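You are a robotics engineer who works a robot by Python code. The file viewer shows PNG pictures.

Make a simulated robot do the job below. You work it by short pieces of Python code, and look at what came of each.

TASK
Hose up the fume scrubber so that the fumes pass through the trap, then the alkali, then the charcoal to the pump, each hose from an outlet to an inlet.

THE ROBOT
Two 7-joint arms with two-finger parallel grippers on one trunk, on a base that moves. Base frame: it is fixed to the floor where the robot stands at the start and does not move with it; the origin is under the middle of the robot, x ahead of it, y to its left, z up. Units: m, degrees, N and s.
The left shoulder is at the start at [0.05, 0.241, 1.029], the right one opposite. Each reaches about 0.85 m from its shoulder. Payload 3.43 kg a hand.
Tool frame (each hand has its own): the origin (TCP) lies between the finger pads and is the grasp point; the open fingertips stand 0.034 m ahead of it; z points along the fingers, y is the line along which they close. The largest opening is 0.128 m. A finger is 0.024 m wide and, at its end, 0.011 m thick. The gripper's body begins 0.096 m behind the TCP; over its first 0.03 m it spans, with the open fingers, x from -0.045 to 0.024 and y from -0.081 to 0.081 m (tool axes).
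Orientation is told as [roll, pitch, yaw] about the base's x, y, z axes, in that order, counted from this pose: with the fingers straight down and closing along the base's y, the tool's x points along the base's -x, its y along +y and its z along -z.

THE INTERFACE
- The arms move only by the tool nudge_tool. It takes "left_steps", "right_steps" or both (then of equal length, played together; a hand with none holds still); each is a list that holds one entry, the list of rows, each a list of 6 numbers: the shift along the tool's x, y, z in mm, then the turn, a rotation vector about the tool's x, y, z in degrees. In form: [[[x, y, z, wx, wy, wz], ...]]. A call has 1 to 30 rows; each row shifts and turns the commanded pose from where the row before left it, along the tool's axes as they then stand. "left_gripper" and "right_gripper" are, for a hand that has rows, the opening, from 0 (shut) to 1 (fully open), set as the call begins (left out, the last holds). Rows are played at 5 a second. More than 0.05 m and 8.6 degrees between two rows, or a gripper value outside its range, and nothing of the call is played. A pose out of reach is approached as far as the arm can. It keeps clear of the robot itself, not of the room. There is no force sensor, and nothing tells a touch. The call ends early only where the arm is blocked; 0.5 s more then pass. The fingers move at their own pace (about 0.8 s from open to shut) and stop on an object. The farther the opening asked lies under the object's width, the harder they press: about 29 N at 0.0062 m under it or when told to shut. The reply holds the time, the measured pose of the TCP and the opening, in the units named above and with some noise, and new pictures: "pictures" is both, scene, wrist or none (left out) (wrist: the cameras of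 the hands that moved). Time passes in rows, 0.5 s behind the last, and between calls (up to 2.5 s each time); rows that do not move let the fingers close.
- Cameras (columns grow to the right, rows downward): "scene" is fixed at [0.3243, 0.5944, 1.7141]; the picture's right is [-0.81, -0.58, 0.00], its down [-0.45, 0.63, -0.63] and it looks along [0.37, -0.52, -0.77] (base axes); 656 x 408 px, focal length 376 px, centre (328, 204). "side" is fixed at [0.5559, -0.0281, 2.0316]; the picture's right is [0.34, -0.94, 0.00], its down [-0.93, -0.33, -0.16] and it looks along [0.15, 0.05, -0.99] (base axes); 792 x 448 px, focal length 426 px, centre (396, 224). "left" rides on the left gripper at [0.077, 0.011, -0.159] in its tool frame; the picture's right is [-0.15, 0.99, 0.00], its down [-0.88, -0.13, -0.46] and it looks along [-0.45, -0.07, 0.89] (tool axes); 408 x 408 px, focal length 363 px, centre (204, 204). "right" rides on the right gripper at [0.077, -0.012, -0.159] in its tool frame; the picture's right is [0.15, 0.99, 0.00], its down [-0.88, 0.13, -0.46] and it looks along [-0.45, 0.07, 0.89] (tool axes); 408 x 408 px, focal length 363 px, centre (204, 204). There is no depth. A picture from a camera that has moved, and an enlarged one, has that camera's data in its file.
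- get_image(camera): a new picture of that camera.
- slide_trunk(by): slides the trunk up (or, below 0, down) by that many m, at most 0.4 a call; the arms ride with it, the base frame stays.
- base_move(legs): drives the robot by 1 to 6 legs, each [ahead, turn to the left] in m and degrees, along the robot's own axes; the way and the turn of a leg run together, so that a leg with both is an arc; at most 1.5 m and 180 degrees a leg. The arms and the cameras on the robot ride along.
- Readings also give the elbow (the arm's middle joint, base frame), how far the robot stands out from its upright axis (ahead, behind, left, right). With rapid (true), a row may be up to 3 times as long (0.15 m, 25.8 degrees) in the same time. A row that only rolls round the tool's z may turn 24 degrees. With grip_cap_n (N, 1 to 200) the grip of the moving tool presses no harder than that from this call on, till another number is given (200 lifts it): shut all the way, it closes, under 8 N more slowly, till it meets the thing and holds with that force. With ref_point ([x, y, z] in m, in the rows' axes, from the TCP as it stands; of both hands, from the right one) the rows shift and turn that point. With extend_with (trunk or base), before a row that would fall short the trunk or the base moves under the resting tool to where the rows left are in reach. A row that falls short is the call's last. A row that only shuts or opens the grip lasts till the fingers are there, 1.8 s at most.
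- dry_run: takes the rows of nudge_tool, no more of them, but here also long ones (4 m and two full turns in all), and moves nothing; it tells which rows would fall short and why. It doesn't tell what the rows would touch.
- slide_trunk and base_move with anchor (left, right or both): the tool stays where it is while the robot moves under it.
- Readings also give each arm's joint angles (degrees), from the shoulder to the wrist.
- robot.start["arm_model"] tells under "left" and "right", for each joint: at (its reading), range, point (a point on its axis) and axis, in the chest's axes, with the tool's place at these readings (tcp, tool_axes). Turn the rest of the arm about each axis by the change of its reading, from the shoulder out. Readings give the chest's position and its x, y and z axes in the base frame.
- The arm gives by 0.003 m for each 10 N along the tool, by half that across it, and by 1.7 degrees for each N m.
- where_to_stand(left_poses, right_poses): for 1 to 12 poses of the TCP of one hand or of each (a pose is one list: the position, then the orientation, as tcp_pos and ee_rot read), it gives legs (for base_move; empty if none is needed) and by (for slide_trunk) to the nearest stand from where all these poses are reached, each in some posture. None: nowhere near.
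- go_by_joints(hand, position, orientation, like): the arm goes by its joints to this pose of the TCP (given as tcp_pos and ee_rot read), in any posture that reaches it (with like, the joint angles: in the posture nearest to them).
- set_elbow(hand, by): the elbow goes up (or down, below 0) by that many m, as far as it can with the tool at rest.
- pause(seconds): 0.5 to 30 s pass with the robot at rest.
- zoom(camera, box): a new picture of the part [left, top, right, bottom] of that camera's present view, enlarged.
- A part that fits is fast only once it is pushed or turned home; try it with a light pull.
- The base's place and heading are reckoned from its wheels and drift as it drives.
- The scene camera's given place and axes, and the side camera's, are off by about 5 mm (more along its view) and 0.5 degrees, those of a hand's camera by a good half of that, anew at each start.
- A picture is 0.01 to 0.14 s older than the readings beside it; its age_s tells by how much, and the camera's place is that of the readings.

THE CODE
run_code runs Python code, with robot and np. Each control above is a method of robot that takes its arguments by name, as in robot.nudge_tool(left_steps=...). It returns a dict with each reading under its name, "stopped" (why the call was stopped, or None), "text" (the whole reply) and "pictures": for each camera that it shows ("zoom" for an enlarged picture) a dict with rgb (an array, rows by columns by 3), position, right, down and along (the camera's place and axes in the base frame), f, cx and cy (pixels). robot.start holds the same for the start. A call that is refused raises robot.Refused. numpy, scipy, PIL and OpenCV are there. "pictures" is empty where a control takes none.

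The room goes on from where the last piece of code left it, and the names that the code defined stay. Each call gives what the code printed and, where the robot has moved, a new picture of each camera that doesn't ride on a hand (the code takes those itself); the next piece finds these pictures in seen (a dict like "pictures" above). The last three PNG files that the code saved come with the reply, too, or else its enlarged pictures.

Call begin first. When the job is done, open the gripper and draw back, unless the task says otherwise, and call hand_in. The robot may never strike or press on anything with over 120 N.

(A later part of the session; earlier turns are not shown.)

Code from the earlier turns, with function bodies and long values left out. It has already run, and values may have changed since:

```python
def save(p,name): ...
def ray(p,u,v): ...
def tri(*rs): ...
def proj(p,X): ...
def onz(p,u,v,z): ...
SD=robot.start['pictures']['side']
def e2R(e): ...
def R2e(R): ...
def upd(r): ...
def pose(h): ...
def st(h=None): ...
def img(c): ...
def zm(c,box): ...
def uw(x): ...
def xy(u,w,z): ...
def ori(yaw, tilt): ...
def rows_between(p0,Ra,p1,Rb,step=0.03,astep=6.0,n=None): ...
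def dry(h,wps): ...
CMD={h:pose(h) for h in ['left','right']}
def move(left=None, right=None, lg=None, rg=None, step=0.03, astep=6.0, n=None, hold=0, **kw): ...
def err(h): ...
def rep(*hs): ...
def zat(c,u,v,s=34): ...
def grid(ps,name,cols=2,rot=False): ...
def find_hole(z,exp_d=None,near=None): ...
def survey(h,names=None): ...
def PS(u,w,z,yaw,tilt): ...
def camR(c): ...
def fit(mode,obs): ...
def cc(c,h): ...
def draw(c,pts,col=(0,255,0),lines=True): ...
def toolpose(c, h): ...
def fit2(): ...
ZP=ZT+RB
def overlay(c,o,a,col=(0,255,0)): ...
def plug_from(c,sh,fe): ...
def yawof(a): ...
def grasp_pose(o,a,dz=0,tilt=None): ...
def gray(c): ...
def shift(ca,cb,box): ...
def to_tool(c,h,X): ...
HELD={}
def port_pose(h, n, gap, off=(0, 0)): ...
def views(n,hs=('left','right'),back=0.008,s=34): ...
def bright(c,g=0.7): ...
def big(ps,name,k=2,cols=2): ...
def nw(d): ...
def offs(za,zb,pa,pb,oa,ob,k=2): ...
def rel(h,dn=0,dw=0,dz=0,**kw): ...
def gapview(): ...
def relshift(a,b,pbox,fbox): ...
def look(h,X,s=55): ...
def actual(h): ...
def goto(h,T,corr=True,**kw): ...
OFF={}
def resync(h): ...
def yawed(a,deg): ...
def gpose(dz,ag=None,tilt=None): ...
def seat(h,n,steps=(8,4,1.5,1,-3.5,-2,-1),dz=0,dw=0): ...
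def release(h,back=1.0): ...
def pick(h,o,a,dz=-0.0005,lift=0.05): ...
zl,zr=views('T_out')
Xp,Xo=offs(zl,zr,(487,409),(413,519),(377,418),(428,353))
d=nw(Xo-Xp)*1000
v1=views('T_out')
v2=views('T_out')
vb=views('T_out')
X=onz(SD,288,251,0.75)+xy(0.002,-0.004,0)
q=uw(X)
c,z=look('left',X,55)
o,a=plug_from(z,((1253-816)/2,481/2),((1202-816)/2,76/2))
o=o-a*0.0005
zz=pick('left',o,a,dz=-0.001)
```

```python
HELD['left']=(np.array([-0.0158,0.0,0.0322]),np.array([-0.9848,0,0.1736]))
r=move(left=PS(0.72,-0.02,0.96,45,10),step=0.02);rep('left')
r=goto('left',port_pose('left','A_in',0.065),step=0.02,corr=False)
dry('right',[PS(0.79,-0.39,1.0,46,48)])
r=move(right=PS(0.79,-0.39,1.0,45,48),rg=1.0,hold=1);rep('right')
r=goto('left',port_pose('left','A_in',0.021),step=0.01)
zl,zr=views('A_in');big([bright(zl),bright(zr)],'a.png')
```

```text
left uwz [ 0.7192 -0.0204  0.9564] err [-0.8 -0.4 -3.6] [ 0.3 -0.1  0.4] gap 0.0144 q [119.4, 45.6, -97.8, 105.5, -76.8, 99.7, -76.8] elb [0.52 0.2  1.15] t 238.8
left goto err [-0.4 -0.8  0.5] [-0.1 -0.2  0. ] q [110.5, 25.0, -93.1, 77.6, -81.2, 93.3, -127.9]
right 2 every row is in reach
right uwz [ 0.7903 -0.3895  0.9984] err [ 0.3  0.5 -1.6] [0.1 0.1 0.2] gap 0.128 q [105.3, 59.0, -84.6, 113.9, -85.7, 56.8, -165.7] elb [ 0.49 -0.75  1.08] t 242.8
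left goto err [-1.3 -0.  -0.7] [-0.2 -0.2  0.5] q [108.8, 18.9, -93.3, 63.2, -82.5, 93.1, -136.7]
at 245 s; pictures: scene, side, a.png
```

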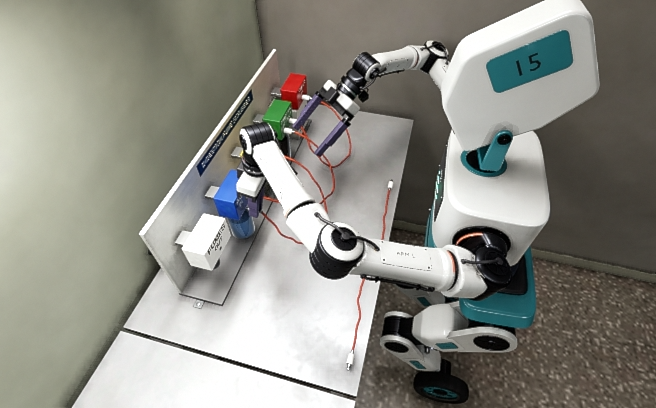

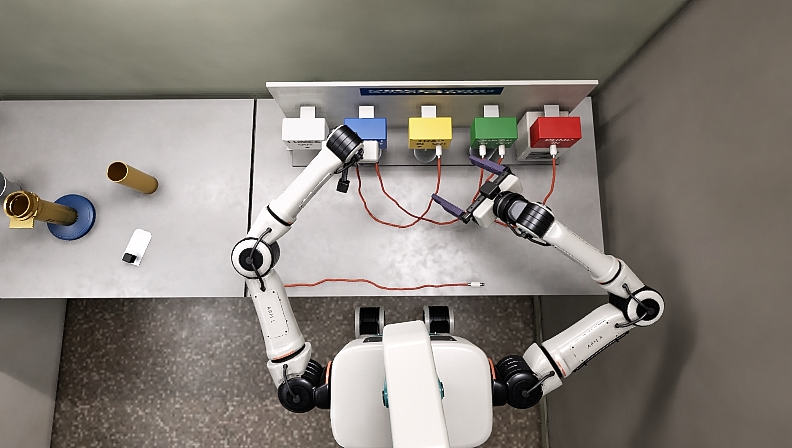

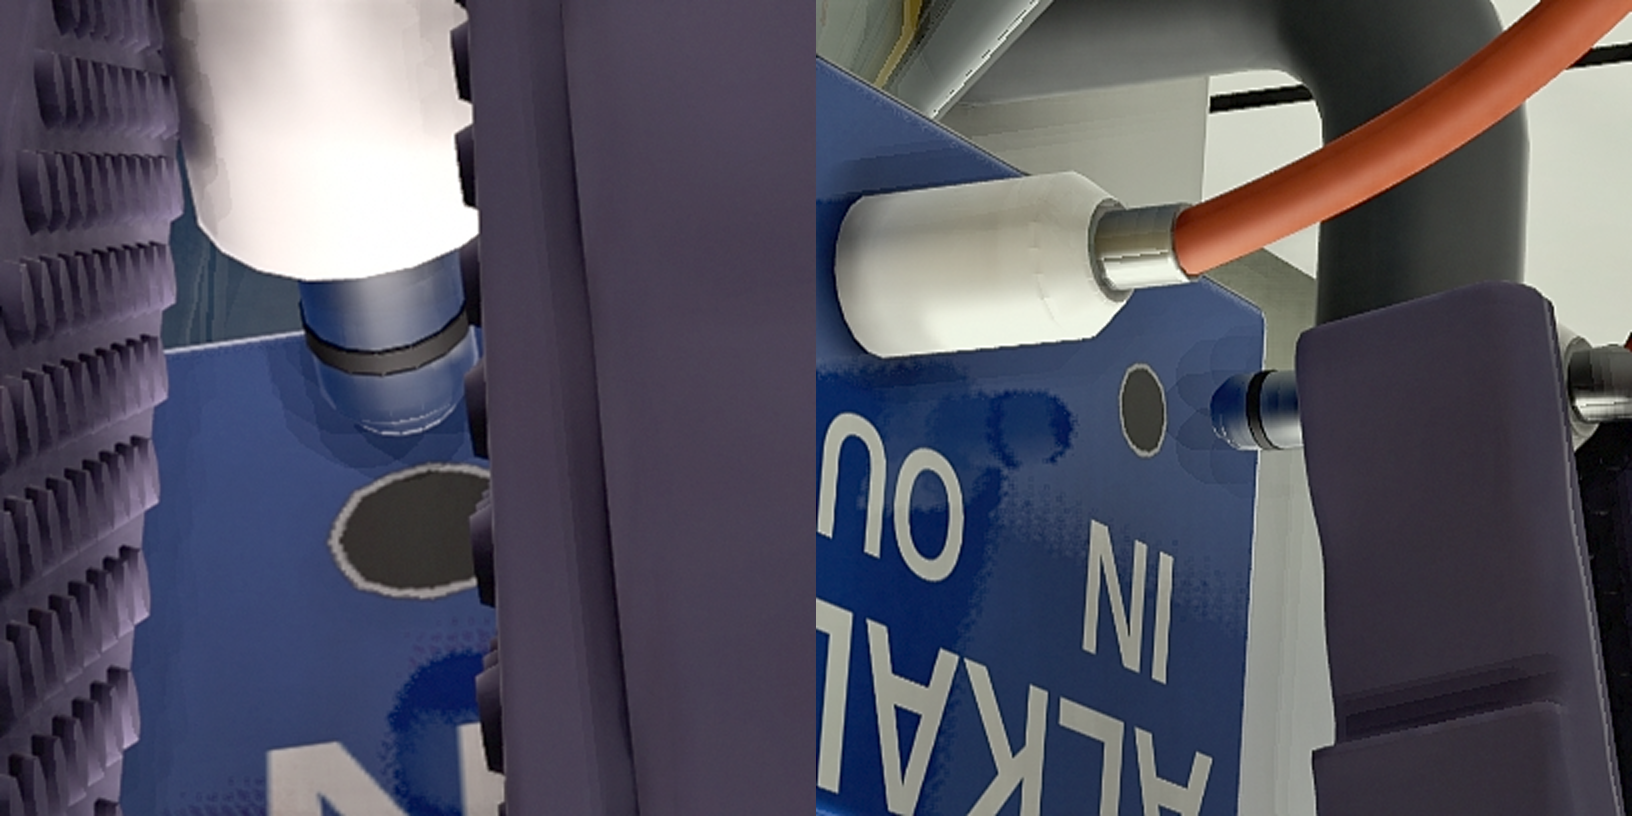

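```python
Xp,Xo=offs(zl,zr,(429,530.5),(327,410.5),(385,312),(451,409.5));d=nw(Xo-Xp)*1000
print('oring in tool',to_tool(zat('left',200,200),'left',Xo))
r=rel('left',-d[0]-8,-d[1],-d[2],n=4);rep('left')
v1=views('A_in')
r=rel('left',8,n=5);rep('left')
v2=views('A_in')
grid([bright(x) for x in v1+v2],'a.png')
```

```text
port [ 0.9141 -0.1218  0.9252] [0.0005, 0.0005] oring [ 0.8992 -0.1217  0.9262] [0.0006, 0.0006] oring-port mm [-14.9441  -0.0061   0.9855]
oring in tool [-0.0247  0.0001  0.0334]
left uwz [ 0.8765 -0.1234  0.954 ] err [-0.3 -1.1 -1.4] [-0.1 -0.2  0.5] gap 0.0144 q [108.5, 17.6, -93.4, 60.4, -82.7, 93.1, -138.3] elb [0.61 0.07 1.13] t 246.3
left uwz [ 0.8838 -0.1233  0.9539] err [-1.  -0.9 -1.5] [-0.   0.3  0.3] gap 0.0144 q [108.1, 16.1, -93.5, 57.0, -82.7, 93.4, -140.1] elb [0.61 0.06 1.13] t 247.8
at 248 s; pictures: scene, side, a.png
```

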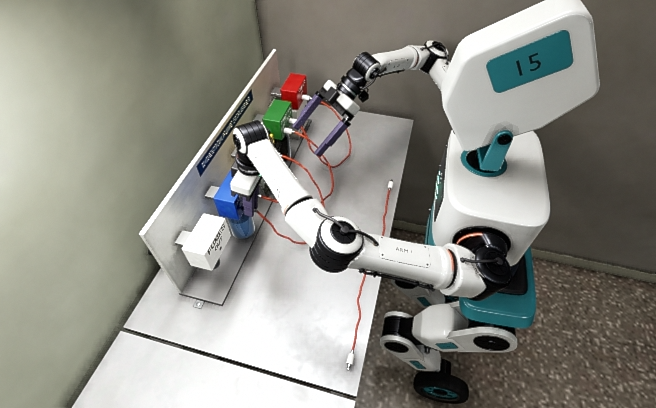

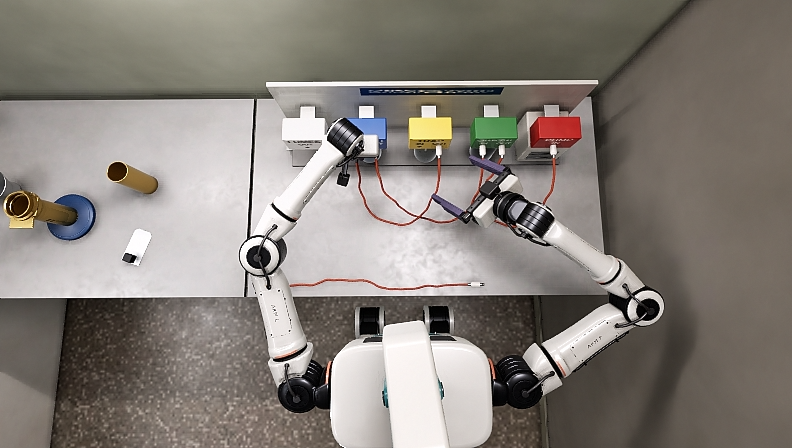

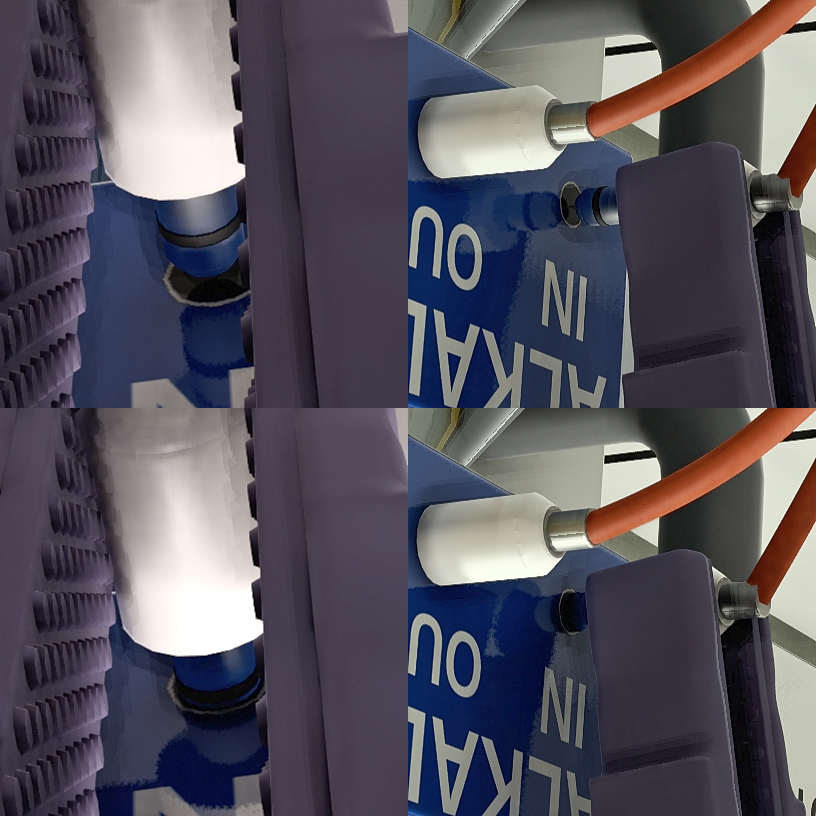

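```python
seat('left','A_in',steps=(8,4,1.5,1,-3.5,-2,-1.5),dw=0.4)
release('left',1.5)
r=rel('left',-50,0,20)
vb=views('A_in');grid([bright(x) for x in vb],'a.png')
wl=[PS(0.68,0.06,1.0,30,10),PS(0.545,0.135,0.93,90,10),PS(0.54,0.135,0.845,90,10),PS(0.54,0.135,0.795,90,10)]
wr=[PS(0.68,-0.45,1.0,-20,15),PS(0.545,-0.445,0.93,-90,10),PS(0.54,-0.445,0.845,-90,10),PS(0.54,-0.445,0.795,-90,10)]
dry('left',wl);dry('right',wr)
for A_,B_ in zip(wl[:3],wr[:3]):
    r=move(left=A_,right=B_,lg=0.28,rg=0.28,hold=1);rep()
    if r['stopped']: break
cl,zl=look('left',xy(0.537,0.147,ZP),50);cr,zr=look('right',xy(0.538,-0.458,ZP),50);big([zl,zr],'b.png')
```

```text
8 tip gap by cam [-2.9  0.6 -2.6] err [-4.1 -0.6 -2.2] [-0.1  0.5  0.5]
4 tip gap by cam [ 1.6 -0.6 -1.2] err [-3.8  0.2 -1.7] [-0.2  0.5  0.5]
1.5 tip gap by cam [ 2.5 -0.8 -1. ] err [-6.9 -0.7 -2.6] [-0.2  0.8  0.6]
1 tip gap by cam [ 2.4 -0.8 -1. ] err [-7.9 -0.7 -2.6] [-0.2  0.8  0.6]
-3.5 tip gap by cam [ 3.2 -0.9 -1.8] err [-4.5 -0.7 -2.7] [-0.2  0.5  0.5]
-2 tip gap by cam [ 2.9 -0.3 -1.6] err [-2.7 -0.6 -2.9] [-0.   0.1  0.5]
-1.5 tip gap by cam [ 2.6 -0.2 -1.8] err [-1.4 -0.6 -3.1] [-0.  -0.2  0.4]
left 6 every row is in reach
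right 8 every row is in reach
left uwz [0.6807 0.0602 0.9986] err [ 0.7  0.2 -1.4] [ 0.  -0.5  0.2] gap 0.0356 q [123.7, 61.1, -92.3, 110.4, -75.2, 107.8, -100.2] elb [0.46 0.25 1.12] t 261.9
right uwz [ 0.6797 -0.4487  0.9969] err [-0.3  1.3 -3.1] [0.1 0.2 0.1] gap 0.0355 q [124.8, 46.0, -92.4, 114.5, -73.5, 100.2, -91.8] elb [ 0.51 -0.7   1.16] t 261.9
left uwz [0.5466 0.1352 0.9276] err [ 1.6  0.2 -2.4] [0.2 0.  0.3] gap 0.0356 q [135.3, 86.9, -106.6, 134.1, -74.9, 115.9, -42.4] elb [0.35 0.3  1.06] t 265.0
right uwz [ 0.5421 -0.4446  0.9269] err [-2.9  0.4 -3.1] [-0.  -0.   0.5] gap 0.0355 q [130.5, 45.8, -102.0, 135.5, -58.6, 93.4, -4.8] elb [ 0.5  -0.7   1.18] t 265.0
left uwz [0.5408 0.1347 0.8414] err [ 0.8 -0.3 -3.6] [ 0.2 -0.1  0.4] gap 0.0356 q [124.1, 92.8, -113.5, 140.5, -89.9, 105.3, -43.1] elb [0.33 0.3  1.03] t 266.1
right uwz [ 0.5375 -0.4438  0.8429] err [-2.5  1.2 -2.1] [-0.  -0.1  0.4] gap 0.0355 q [120.8, 44.0, -110.5, 142.0, -74.4, 84.4, 2.1] elb [ 0.53 -0.69  1.15] t 266.1
at 266 s; pictures: scene, side, a.png, b.png
```

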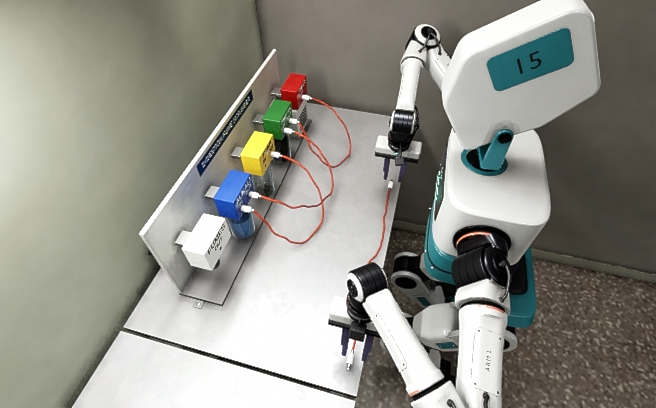

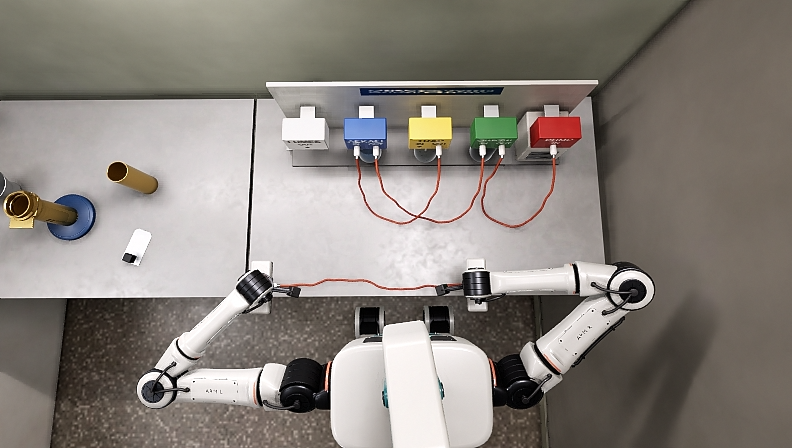

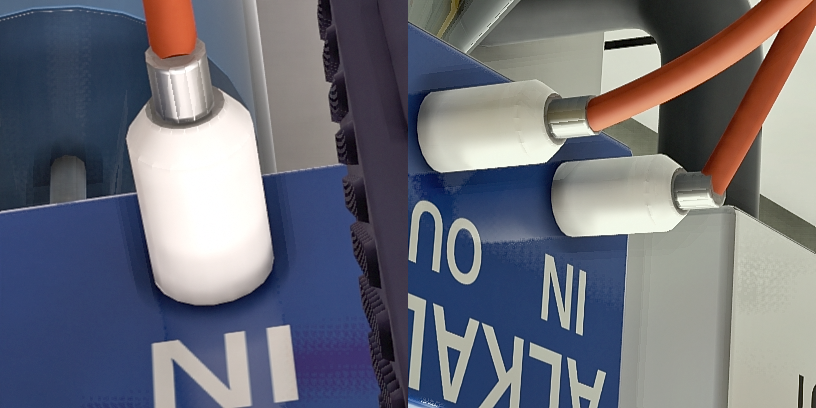

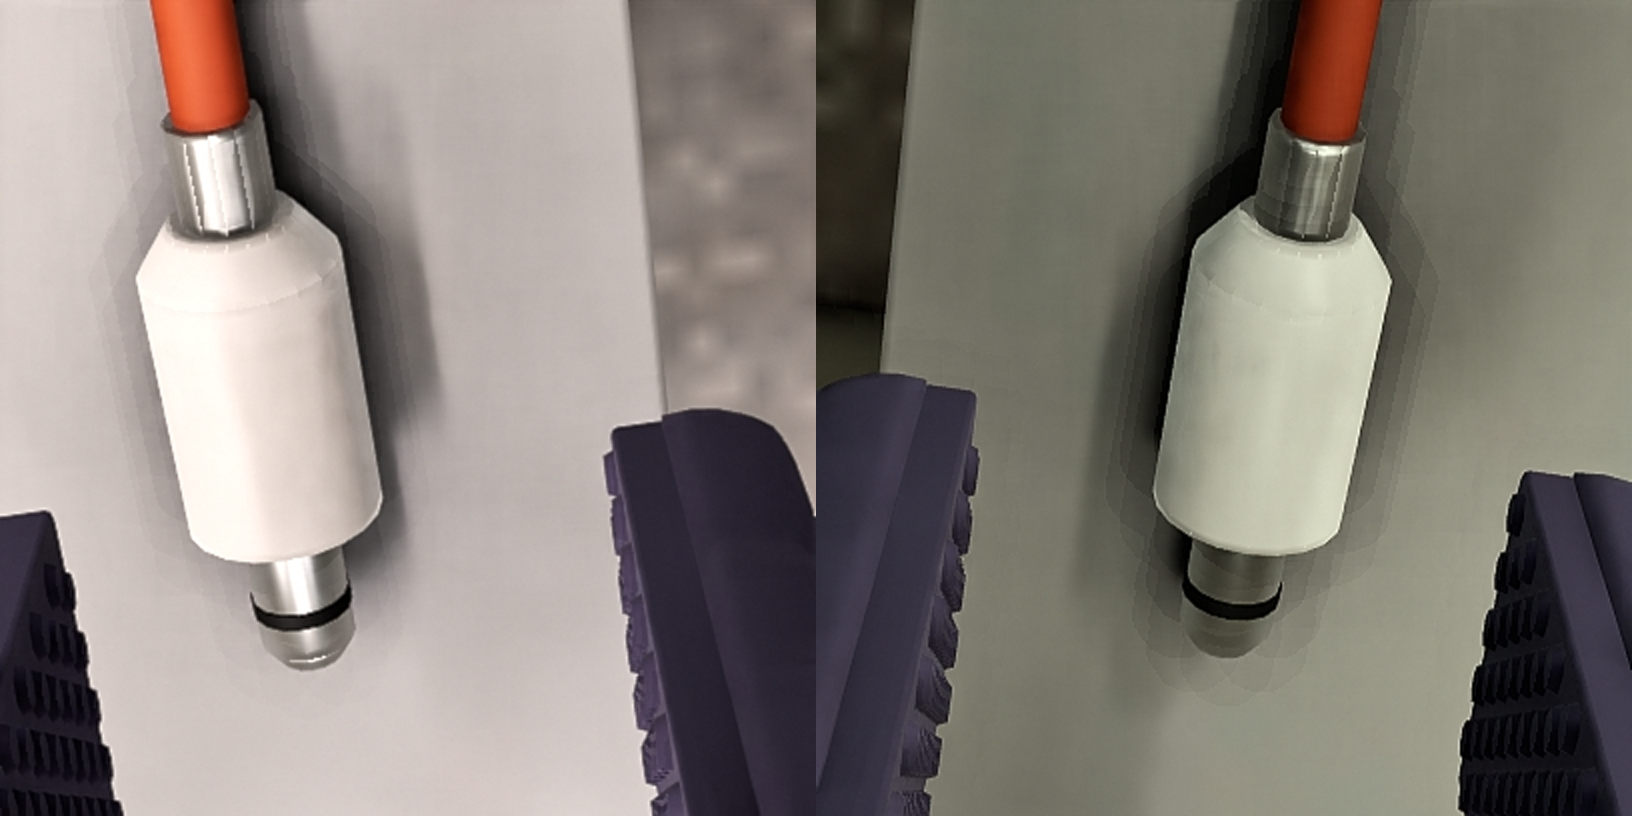

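```python
ol,al=plug_from(zl,(290/2,559/2),(213/2,132/2));orr,ar=plug_from(zr,((1243-816)/2,553/2),((1318-816)/2,142/2))
ol=ol-al*0.0005;orr=orr-ar*0.0005
dry('left',[grasp_pose(ol,al,0.02),grasp_pose(ol,al,-0.002)]);dry('right',[grasp_pose(orr,ar,0.02),grasp_pose(orr,ar,-0.002)])
r=goto('left',grasp_pose(ol,al,0.025),corr=False);r=goto('right',grasp_pose(orr,ar,0.025),corr=False)
r=goto('left',grasp_pose(ol,al,0.008));r=goto('right',grasp_pose(orr,ar,0.008));rep()
cl,zl=look('left',ol-al*0.01,50);cr,zr=look('right',orr-ar*0.01,50);big([overlay(zl,ol,al),overlay(zr,orr,ar)],'b.png')
```

```text
shoulder [0.5481 0.1546 0.769 ] yaw 89.5 len 0.0343
shoulder [ 0.5408 -0.4667  0.769 ] yaw -91.2 len 0.0348
left 2 every row is in reach
right 2 every row is in reach
left goto err [ 1.4 -1.4 -0.9] [ 0.1 -0.1  0.1] q [120.7, 91.4, -115.9, 139.9, -93.7, 101.0, -42.8]
right goto err [-0.8  1.6  2. ] [ 0.1 -0.   0.1] q [118.1, 44.0, -112.8, 142.0, -78.7, 83.1, 3.5]
left goto err [-0.2  0.1 -0.1] [ 0.1 -0.1  0.3] q [118.3, 92.3, -117.3, 140.1, -97.0, 98.7, -43.3]
right goto err [ 0.8 -0.5  1.1] [-0.1  0.   0.1] q [115.3, 43.7, -114.9, 141.9, -83.1, 81.8, 4.3]
left uwz [0.5485 0.134  0.8064] err [ 2.4  0.1 -1.5] [0.3 0.1 0.3] gap 0.0356 q [118.4, 92.3, -117.3, 140.1, -96.9, 98.7, -43.3] elb [0.33 0.3  1.03] t 269.6
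right uwz [ 0.5424 -0.4473  0.8061] err [-0.5  0.1 -2.4] [-0.1  0.1  0.2] gap 0.0355 q [115.3, 43.7, -114.9, 141.9, -83.1, 81.8, 4.3] elb [ 0.54 -0.69  1.13] t 269.6
at 270 s; pictures: scene, side, b.png
```

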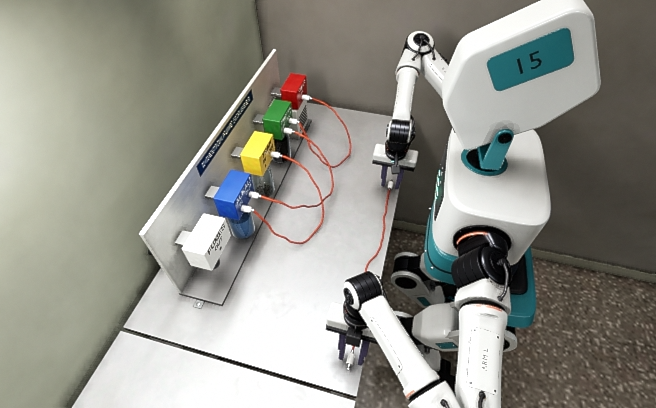

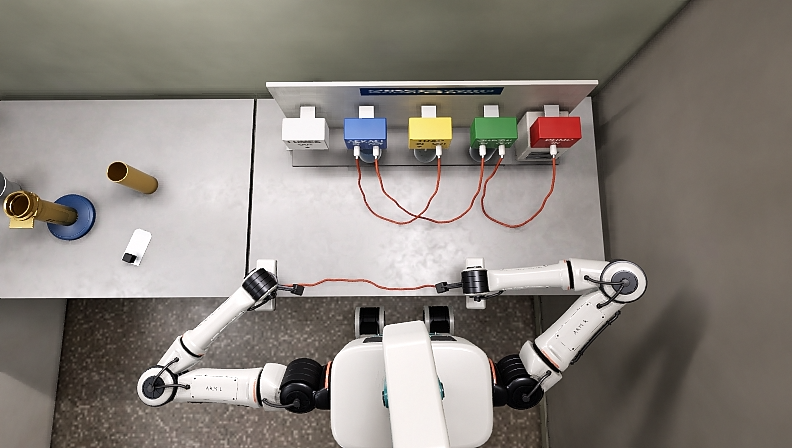

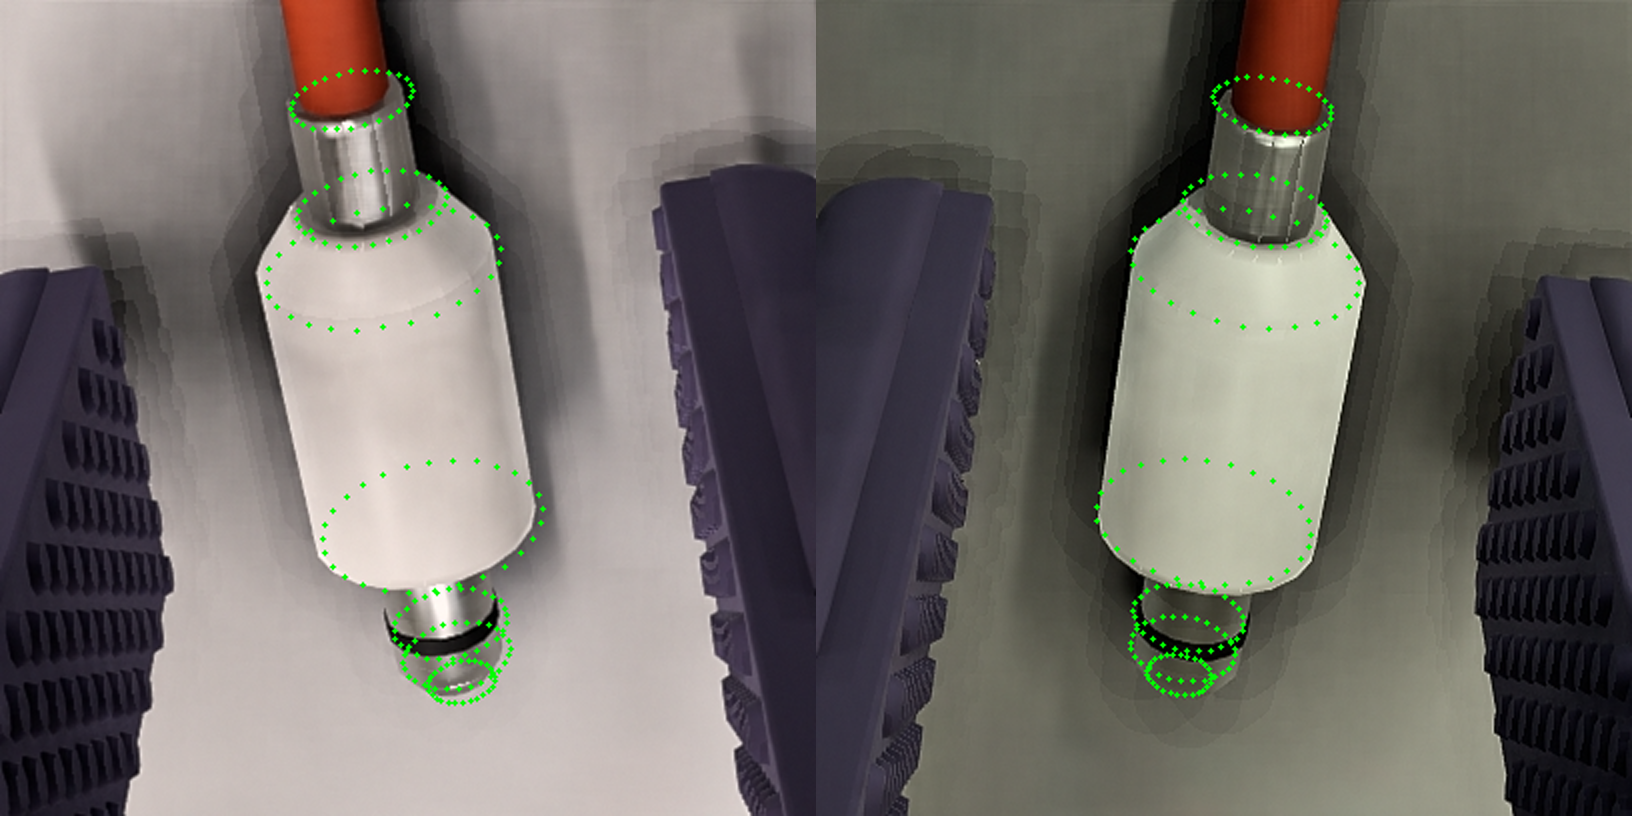

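```python
r=goto('left',grasp_pose(ol,al,-0.001),corr=False,step=0.004);r=goto('right',grasp_pose(orr,ar,-0.0005),corr=False,step=0.004)
zs=[]
for h,o_,a_ in(('left',ol,al),('right',orr,ar)):
    z0=zat(h,198,186,45);print(h,to_tool(z0,h,o_),toolpose(z0,h)[1].T@a_);zs.append(z0)
r=move(left=CMD['left'],right=CMD['right'],lg=0.0,rg=0.0,n=1,hold=4);rep()
r=move(left=(CMD['left'][0]+xy(0.01,-0.01,0.05),CMD['left'][1]),right=(CMD['right'][0]+xy(0.01,0.01,0.05),CMD['right'][1]),step=0.015,hold=1);rep()
zs+=[zat(h,198,186,45) for h in('left','right')]
grid(zs,'a.png')
```

```text
left goto err [-0.4 -0.6  0.2] [ 0.1 -0.   0.3] q [117.0, 92.3, -118.2, 140.1, -98.6, 97.3, -43.1]
right goto err [2.3 0.2 2.2] [-0.   0.1  0.1] q [114.2, 43.4, -115.7, 141.9, -84.8, 81.2, 4.9]
left [-0.0159 -0.0003  0.0317] [-0.9847  0.0054  0.1743]
right [-0.0153 -0.0023  0.0339] [-0.9851  0.0019  0.172 ]
left uwz [0.5482 0.1329 0.7958] err [ 1.9 -0.9 -3.2] [0.3 0.1 0.3] gap 0.0144 q [117.0, 92.4, -118.2, 140.1, -98.6, 97.3, -43.2] elb [0.33 0.3  1.03] t 273.4
right uwz [ 0.5417 -0.448   0.798 ] err [-1.1 -0.6 -2. ] [0.  0.1 0.2] gap 0.0146 q [114.2, 43.4, -115.7, 141.9, -84.8, 81.2, 4.9] elb [ 0.54 -0.69  1.12] t 273.4
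left uwz [0.5578 0.1236 0.8479] err [ 1.4 -0.2 -1.1] [0.3 0.  0.3] gap 0.0144 q [121.5, 87.7, -111.1, 138.2, -88.2, 103.5, -41.2] elb [0.35 0.3  1.04] t 274.6
right uwz [ 0.5508 -0.4362  0.848 ] err [-2.1  1.2 -2. ] [0.  0.1 0.2] gap 0.0146 q [120.5, 42.4, -109.5, 138.6, -73.3, 85.1, 1.3] elb [ 0.53 -0.69  1.15] t 274.6
at 275 s; pictures: scene, side, a.png
```

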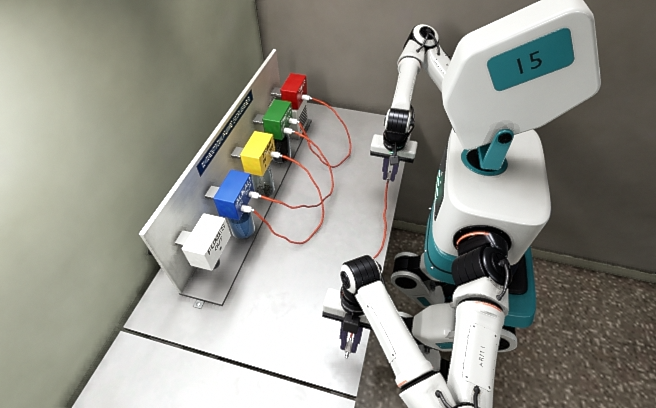

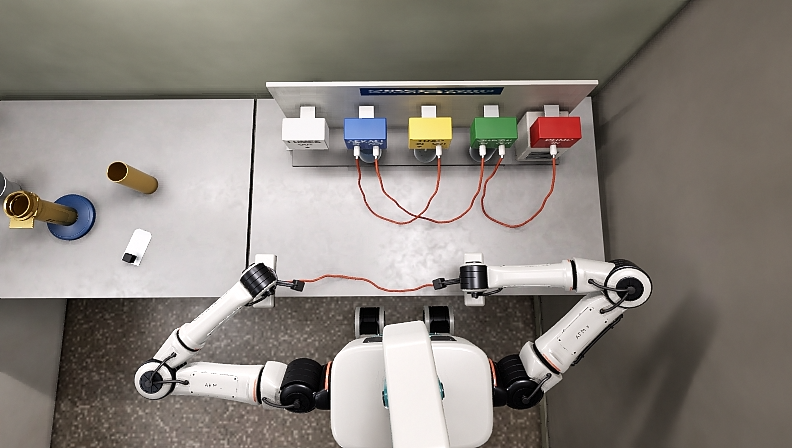

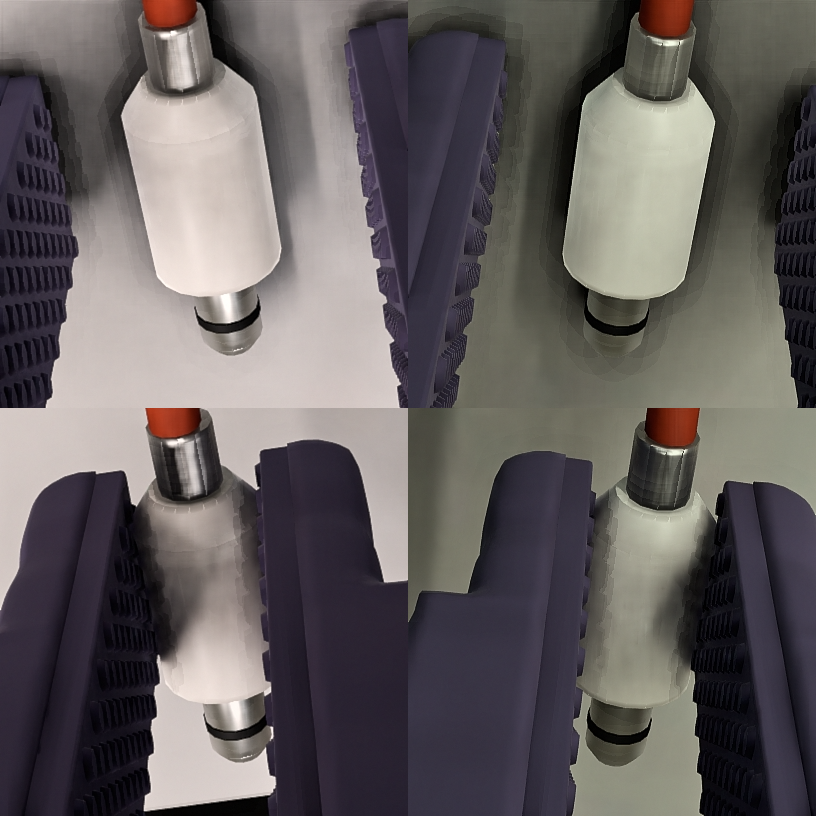

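```python
HELD['right']=(np.array([-0.0155,0.0,0.0328]),np.array([-0.9848,0,0.1736]))
HELD['left']=(np.array([-0.0155,0.0,0.0322]),np.array([-0.9848,0,0.1736]))
r=move(left=PS(0.66,0.08,0.975,45,10),right=PS(0.66,-0.37,0.975,-45,10),step=0.02,astep=5);rep()
dry('left',[PS(0.80,-0.04,1.0,-38,45)])
T=port_pose('right','T_in',0.07)
r=move(left=PS(0.80,-0.04,1.0,-38,45),right=(T[0]-OFF['right'],T[1]),step=0.02,astep=5,hold=2);rep()
r=goto('right',port_pose('right','T_in',0.05),step=0.01,corr=False)
r=goto('right',port_pose('right','T_in',0.021),step=0.01)
zl,zr=views('T_in');big([bright(zl),bright(zr)],'a.png');save(img('left'),'b.png')
```

```text
left uwz [0.6604 0.0799 0.9739] err [ 0.4 -0.1 -1.1] [ 0.2 -0.2  0.4] gap 0.0144 q [131.9, 65.6, -105.6, 116.3, -75.1, 103.6, -86.6] elb [0.43 0.27 1.13] t 277.3
right uwz [ 0.6582 -0.3697  0.9744] err [-1.8  0.3 -0.6] [0.2 0.1 0.3] gap 0.0146 q [123.4, 30.4, -95.6, 110.0, -67.3, 96.8, -56.8] elb [ 0.55 -0.63  1.19] t 277.3
left 3 every row is in reach
left uwz [ 0.8012 -0.0402  0.9965] err [ 1.2 -0.2 -3.5] [-0.  -0.3  0.1] gap 0.0144 q [116.8, 65.4, -98.0, 111.6, -81.2, 56.5, -169.3] elb [0.46 0.26 1.1 ] t 281.6
right uwz [ 0.8216 -0.2936  0.9547] err [ 1.8 -0.7 -1.7] [-0.1  0.1  0.5] gap 0.0146 q [110.3, 12.3, -93.5, 70.5, -80.0, 92.2, -120.9] elb [ 0.61 -0.54  1.14] t 281.6
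right goto err [-0.2 -2.2 -0.9] [-0.   0.2  0.6] q [109.4, 9.7, -93.8, 63.7, -80.6, 92.3, -125.1]
right goto err [ 0.3 -0.  -0.6] [0.  0.1 0.6] q [108.3, 5.0, -94.1, 52.4, -81.3, 92.6, -131.7]
at 284 s; pictures: scene, side, a.png, b.png
```

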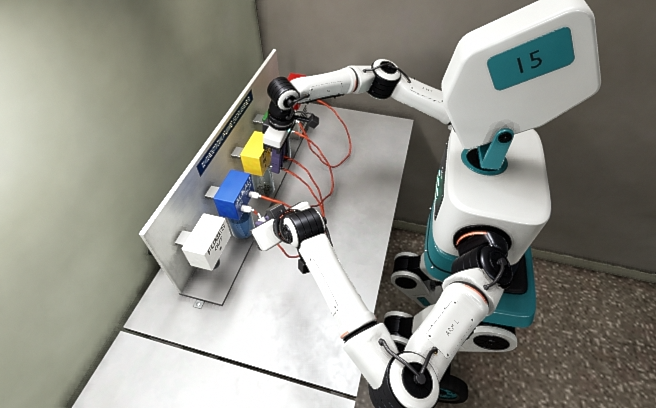

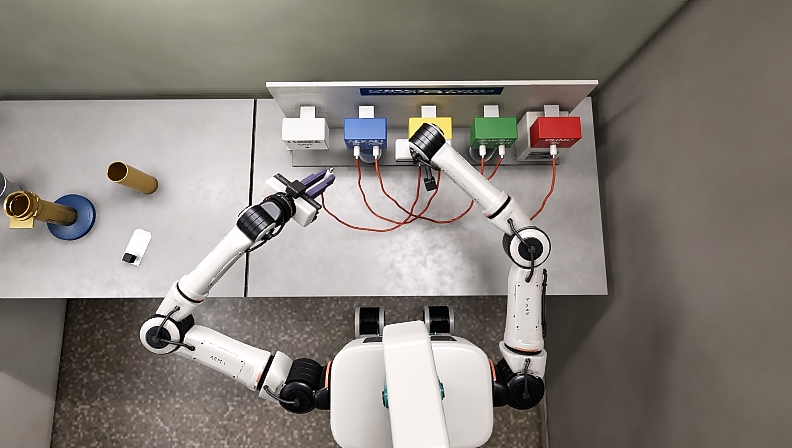

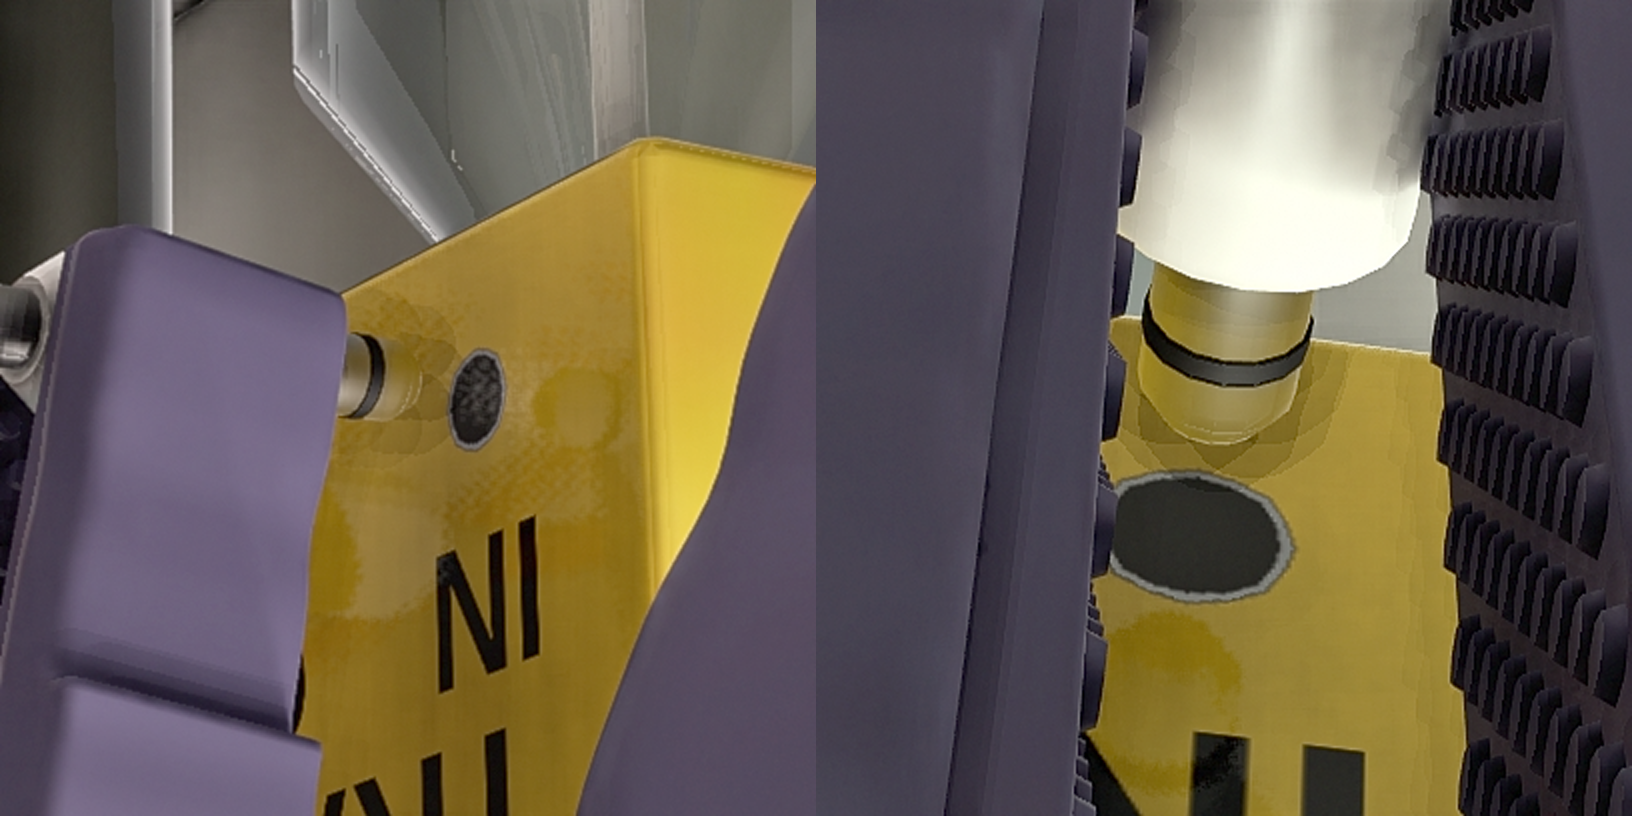

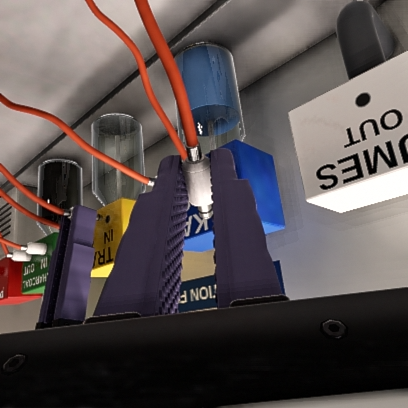

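```python
Xp,Xo=offs(zl,zr,(477,399.5),(380,536.5),(357.5,375),(412.5,323.5));d=nw(Xo-Xp)*1000
print('oring in tool',to_tool(zat('right',200,200),'right',Xo))
r=rel('right',-d[0]-8,-d[1],-d[2],n=4);rep('right')
v1=views('T_in')
r=rel('right',8,n=5);rep('right')
v2=views('T_in')
grid([bright(x) for x in v1+v2],'a.png')
```

```text
port [ 0.912  -0.2924  0.9248] [0.0012, 0.0012] oring [ 0.8987 -0.2922  0.9239] [0.0011, 0.0011] oring-port mm [-13.2912   0.0242  -0.856 ]
oring in tool [-0.0231 -0.0003  0.0361]
right uwz [ 0.874  -0.2925  0.9562] err [-0.3 -1.2 -2. ] [-0.1  0.1  0.5] gap 0.0146 q [108.2, 4.0, -94.1, 50.0, -81.3, 92.8, -133.1] elb [ 0.61 -0.49  1.13] t 285.1
right uwz [ 0.8807 -0.2925  0.9553] err [-1.6 -1.1 -2.9] [-0.   0.5  0.3] gap 0.0146 q [107.8, 2.3, -94.2, 45.9, -81.4, 93.1, -135.5] elb [ 0.62 -0.48  1.13] t 286.6
at 287 s; pictures: scene, side, a.png
```

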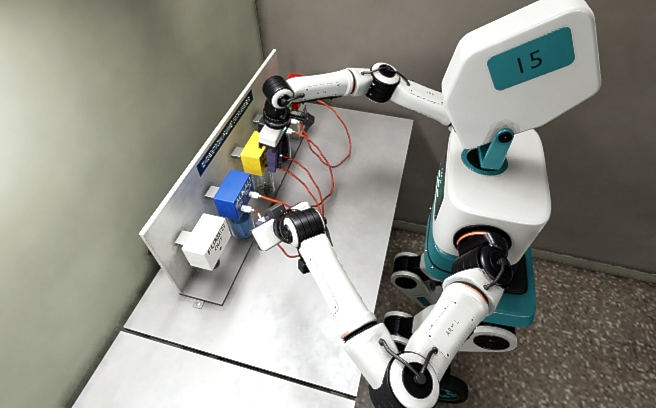

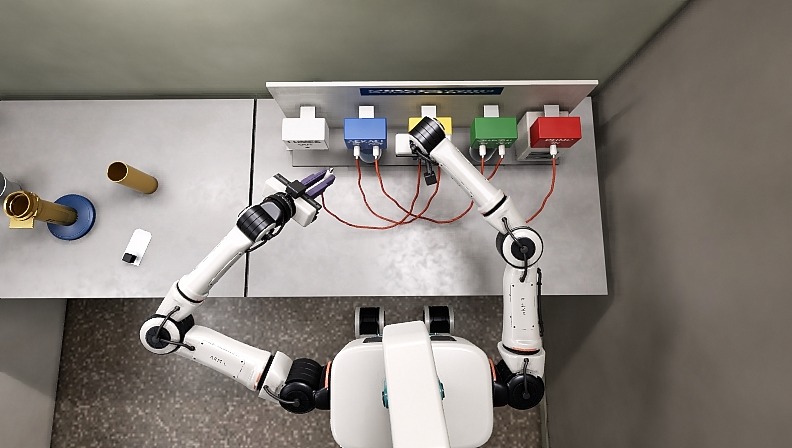

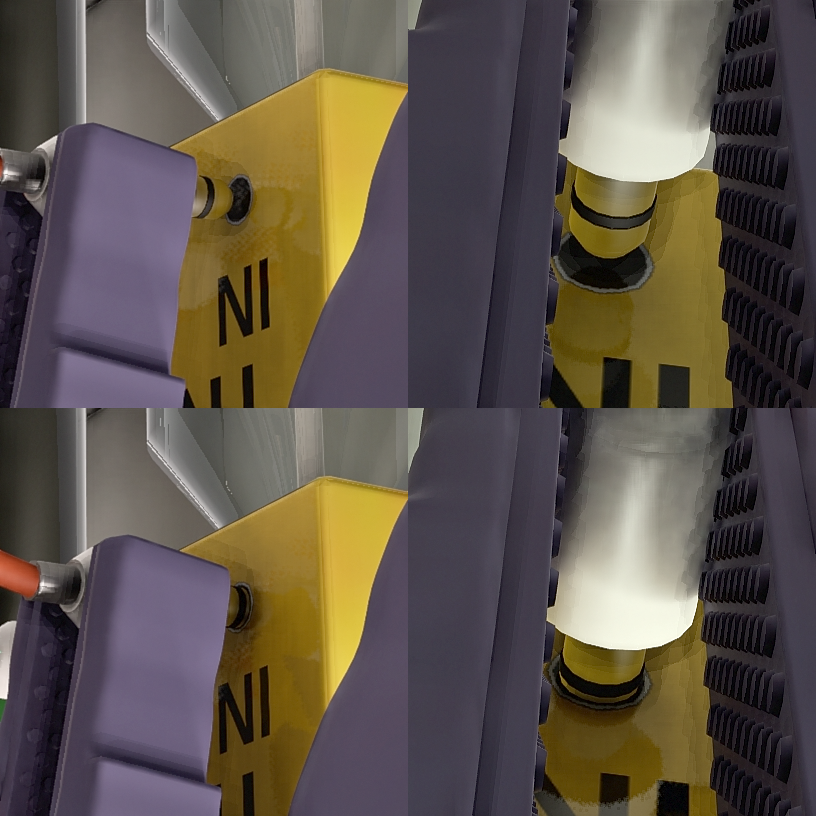

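```python
seat('right','T_in',steps=(8,4,1.5,1,-3.5,-2,-1.5))
release('right',1.5)
r=rel('right',-50,0,20)
vb=views('T_in');grid([bright(x) for x in vb],'b.png')
r=goto('left',port_pose('left','F_out',0.07),step=0.02,astep=5,corr=False)
dry('right',[PS(0.79,-0.28,1.01,50,48)])
r=move(right=PS(0.79,-0.28,1.01,50,48),rg=1.0,hold=1);rep()
r=goto('left',port_pose('left','F_out',0.021),step=0.01)
zl,zr=views('F_out');big([bright(zl,1.0),bright(zr)],'a.png')
```

```text
8 tip gap by cam [-5.   0.1 -0.5] err [-3.9 -1.4 -1.2] [0.1 1.  0.6]
4 tip gap by cam [-0.1 -0.2  0.1] err [-4.8 -1.4 -3.5] [0.2 1.1 0.5]
1.5 tip gap by cam [ 1.6 -0.7  0.4] err [-5.4  0.1 -2.7] [0.1 1.2 0.5]
1 tip gap by cam [ 0.4  1.1 -0.2] err [-6.2  0.  -2.6] [0.2 1.3 0.4]
-3.5 tip gap by cam [-0.1 -0.5 -0.1] err [-2.9 -0.1 -2.8] [0.1 0.9 0.4]
-2 tip gap by cam [ 1.2 -0.6 -0. ] err [-1.2 -0.3 -3.1] [-0.1  0.4  0.4]
-1.5 tip gap by cam [0.2 0.7 0.4] err [ 0.2 -0.3 -3.1] [-0.1  0.2  0.5]
left goto err [-0.1  1.6  0.3] [-0.3 -0.4  0. ] q [118.6, 42.1, -106.4, 83.1, -76.2, 88.0, -141.7]
right 3 every row is in reach
left uwz [0.8231 0.0119 0.9561] err [ 0.8 -1.8 -0.9] [-0.1 -0.3  0.1] gap 0.0144 q [118.6, 42.1, -106.3, 83.1, -76.3, 87.9, -141.8] elb [0.54 0.19 1.15] t 303.6
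right uwz [ 0.7907 -0.2803  1.0078] err [ 0.7 -0.3 -2.2] [0.1 0.2 0.3] gap 0.1276 q [104.1, 41.6, -83.0, 109.3, -91.9, 56.9, -156.3] elb [ 0.56 -0.68  1.1 ] t 303.6
left goto err [0.7 0.7 0.2] [-0.2 -0.4  0.2] q [115.5, 33.9, -105.4, 66.2, -75.9, 89.0, -150.2]
at 306 s; pictures: scene, side, b.png, a.png
```

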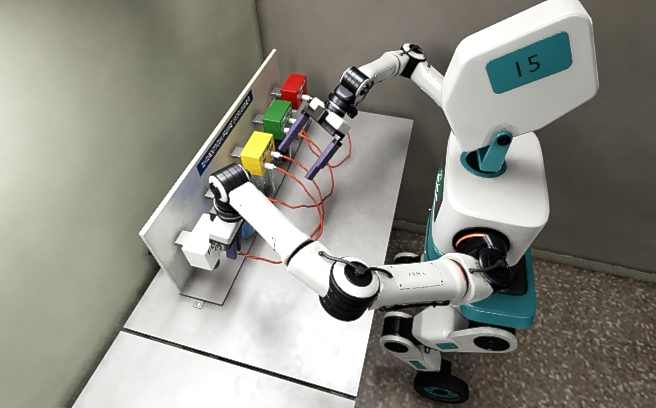

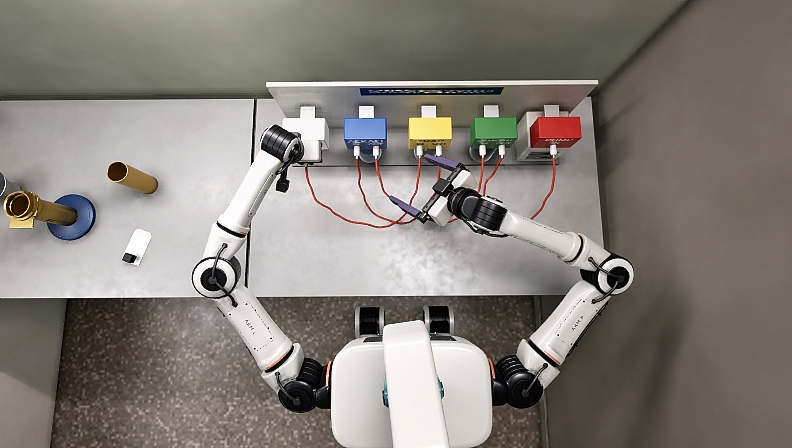

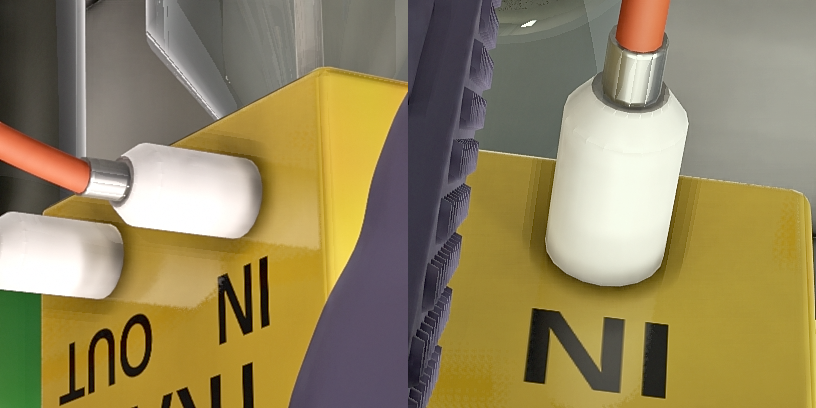

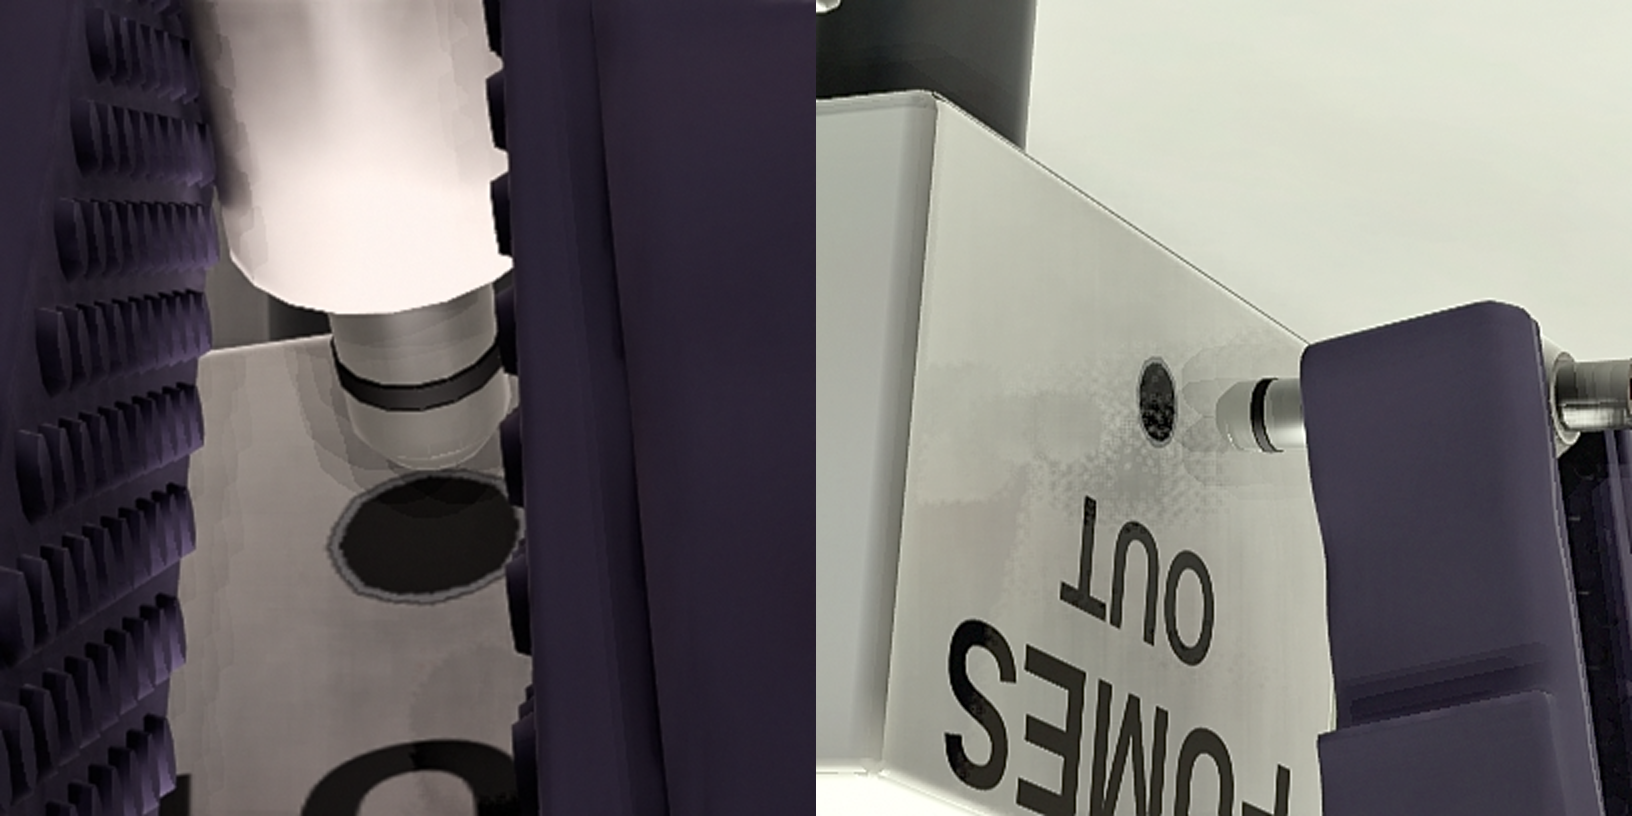

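```python
Xp,Xo=offs(zl,zr,(429,536.5),(341.5,401),(415.5,347),(454,415));d=nw(Xo-Xp)*1000
print('oring in tool',to_tool(zat('left',200,200),'left',Xo))
r=rel('left',-d[0]-8,-d[1],-d[2],n=4);rep('left')
v1=views('F_out')
r=rel('left',8,n=5);rep('left')
v2=views('F_out')
grid([bright(x,0.9) for x in v1+v2],'a.png')
```

```text
port [0.9152 0.0115 0.9251] [0.0003, 0.0003] oring [0.9016 0.0129 0.9271] [0.0002, 0.0002] oring-port mm [-13.6156   1.2507   2.0522]
oring in tool [-0.0228  0.0002  0.033 ]
left uwz [0.8784 0.011  0.9531] err [ 0.1 -1.4 -2.3] [-0.1 -0.3  0.1] gap 0.0144 q [114.9, 32.8, -105.4, 64.3, -75.9, 88.8, -150.9] elb [0.57 0.14 1.14] t 307.0
left uwz [0.8848 0.0112 0.9553] err [-1.5 -1.1 -0.1] [-0.3 -0.1  0. ] gap 0.0144 q [114.2, 31.2, -105.2, 61.2, -75.9, 89.2, -152.4] elb [0.58 0.14 1.14] t 308.5
at 309 s; pictures: scene, side, a.png
```

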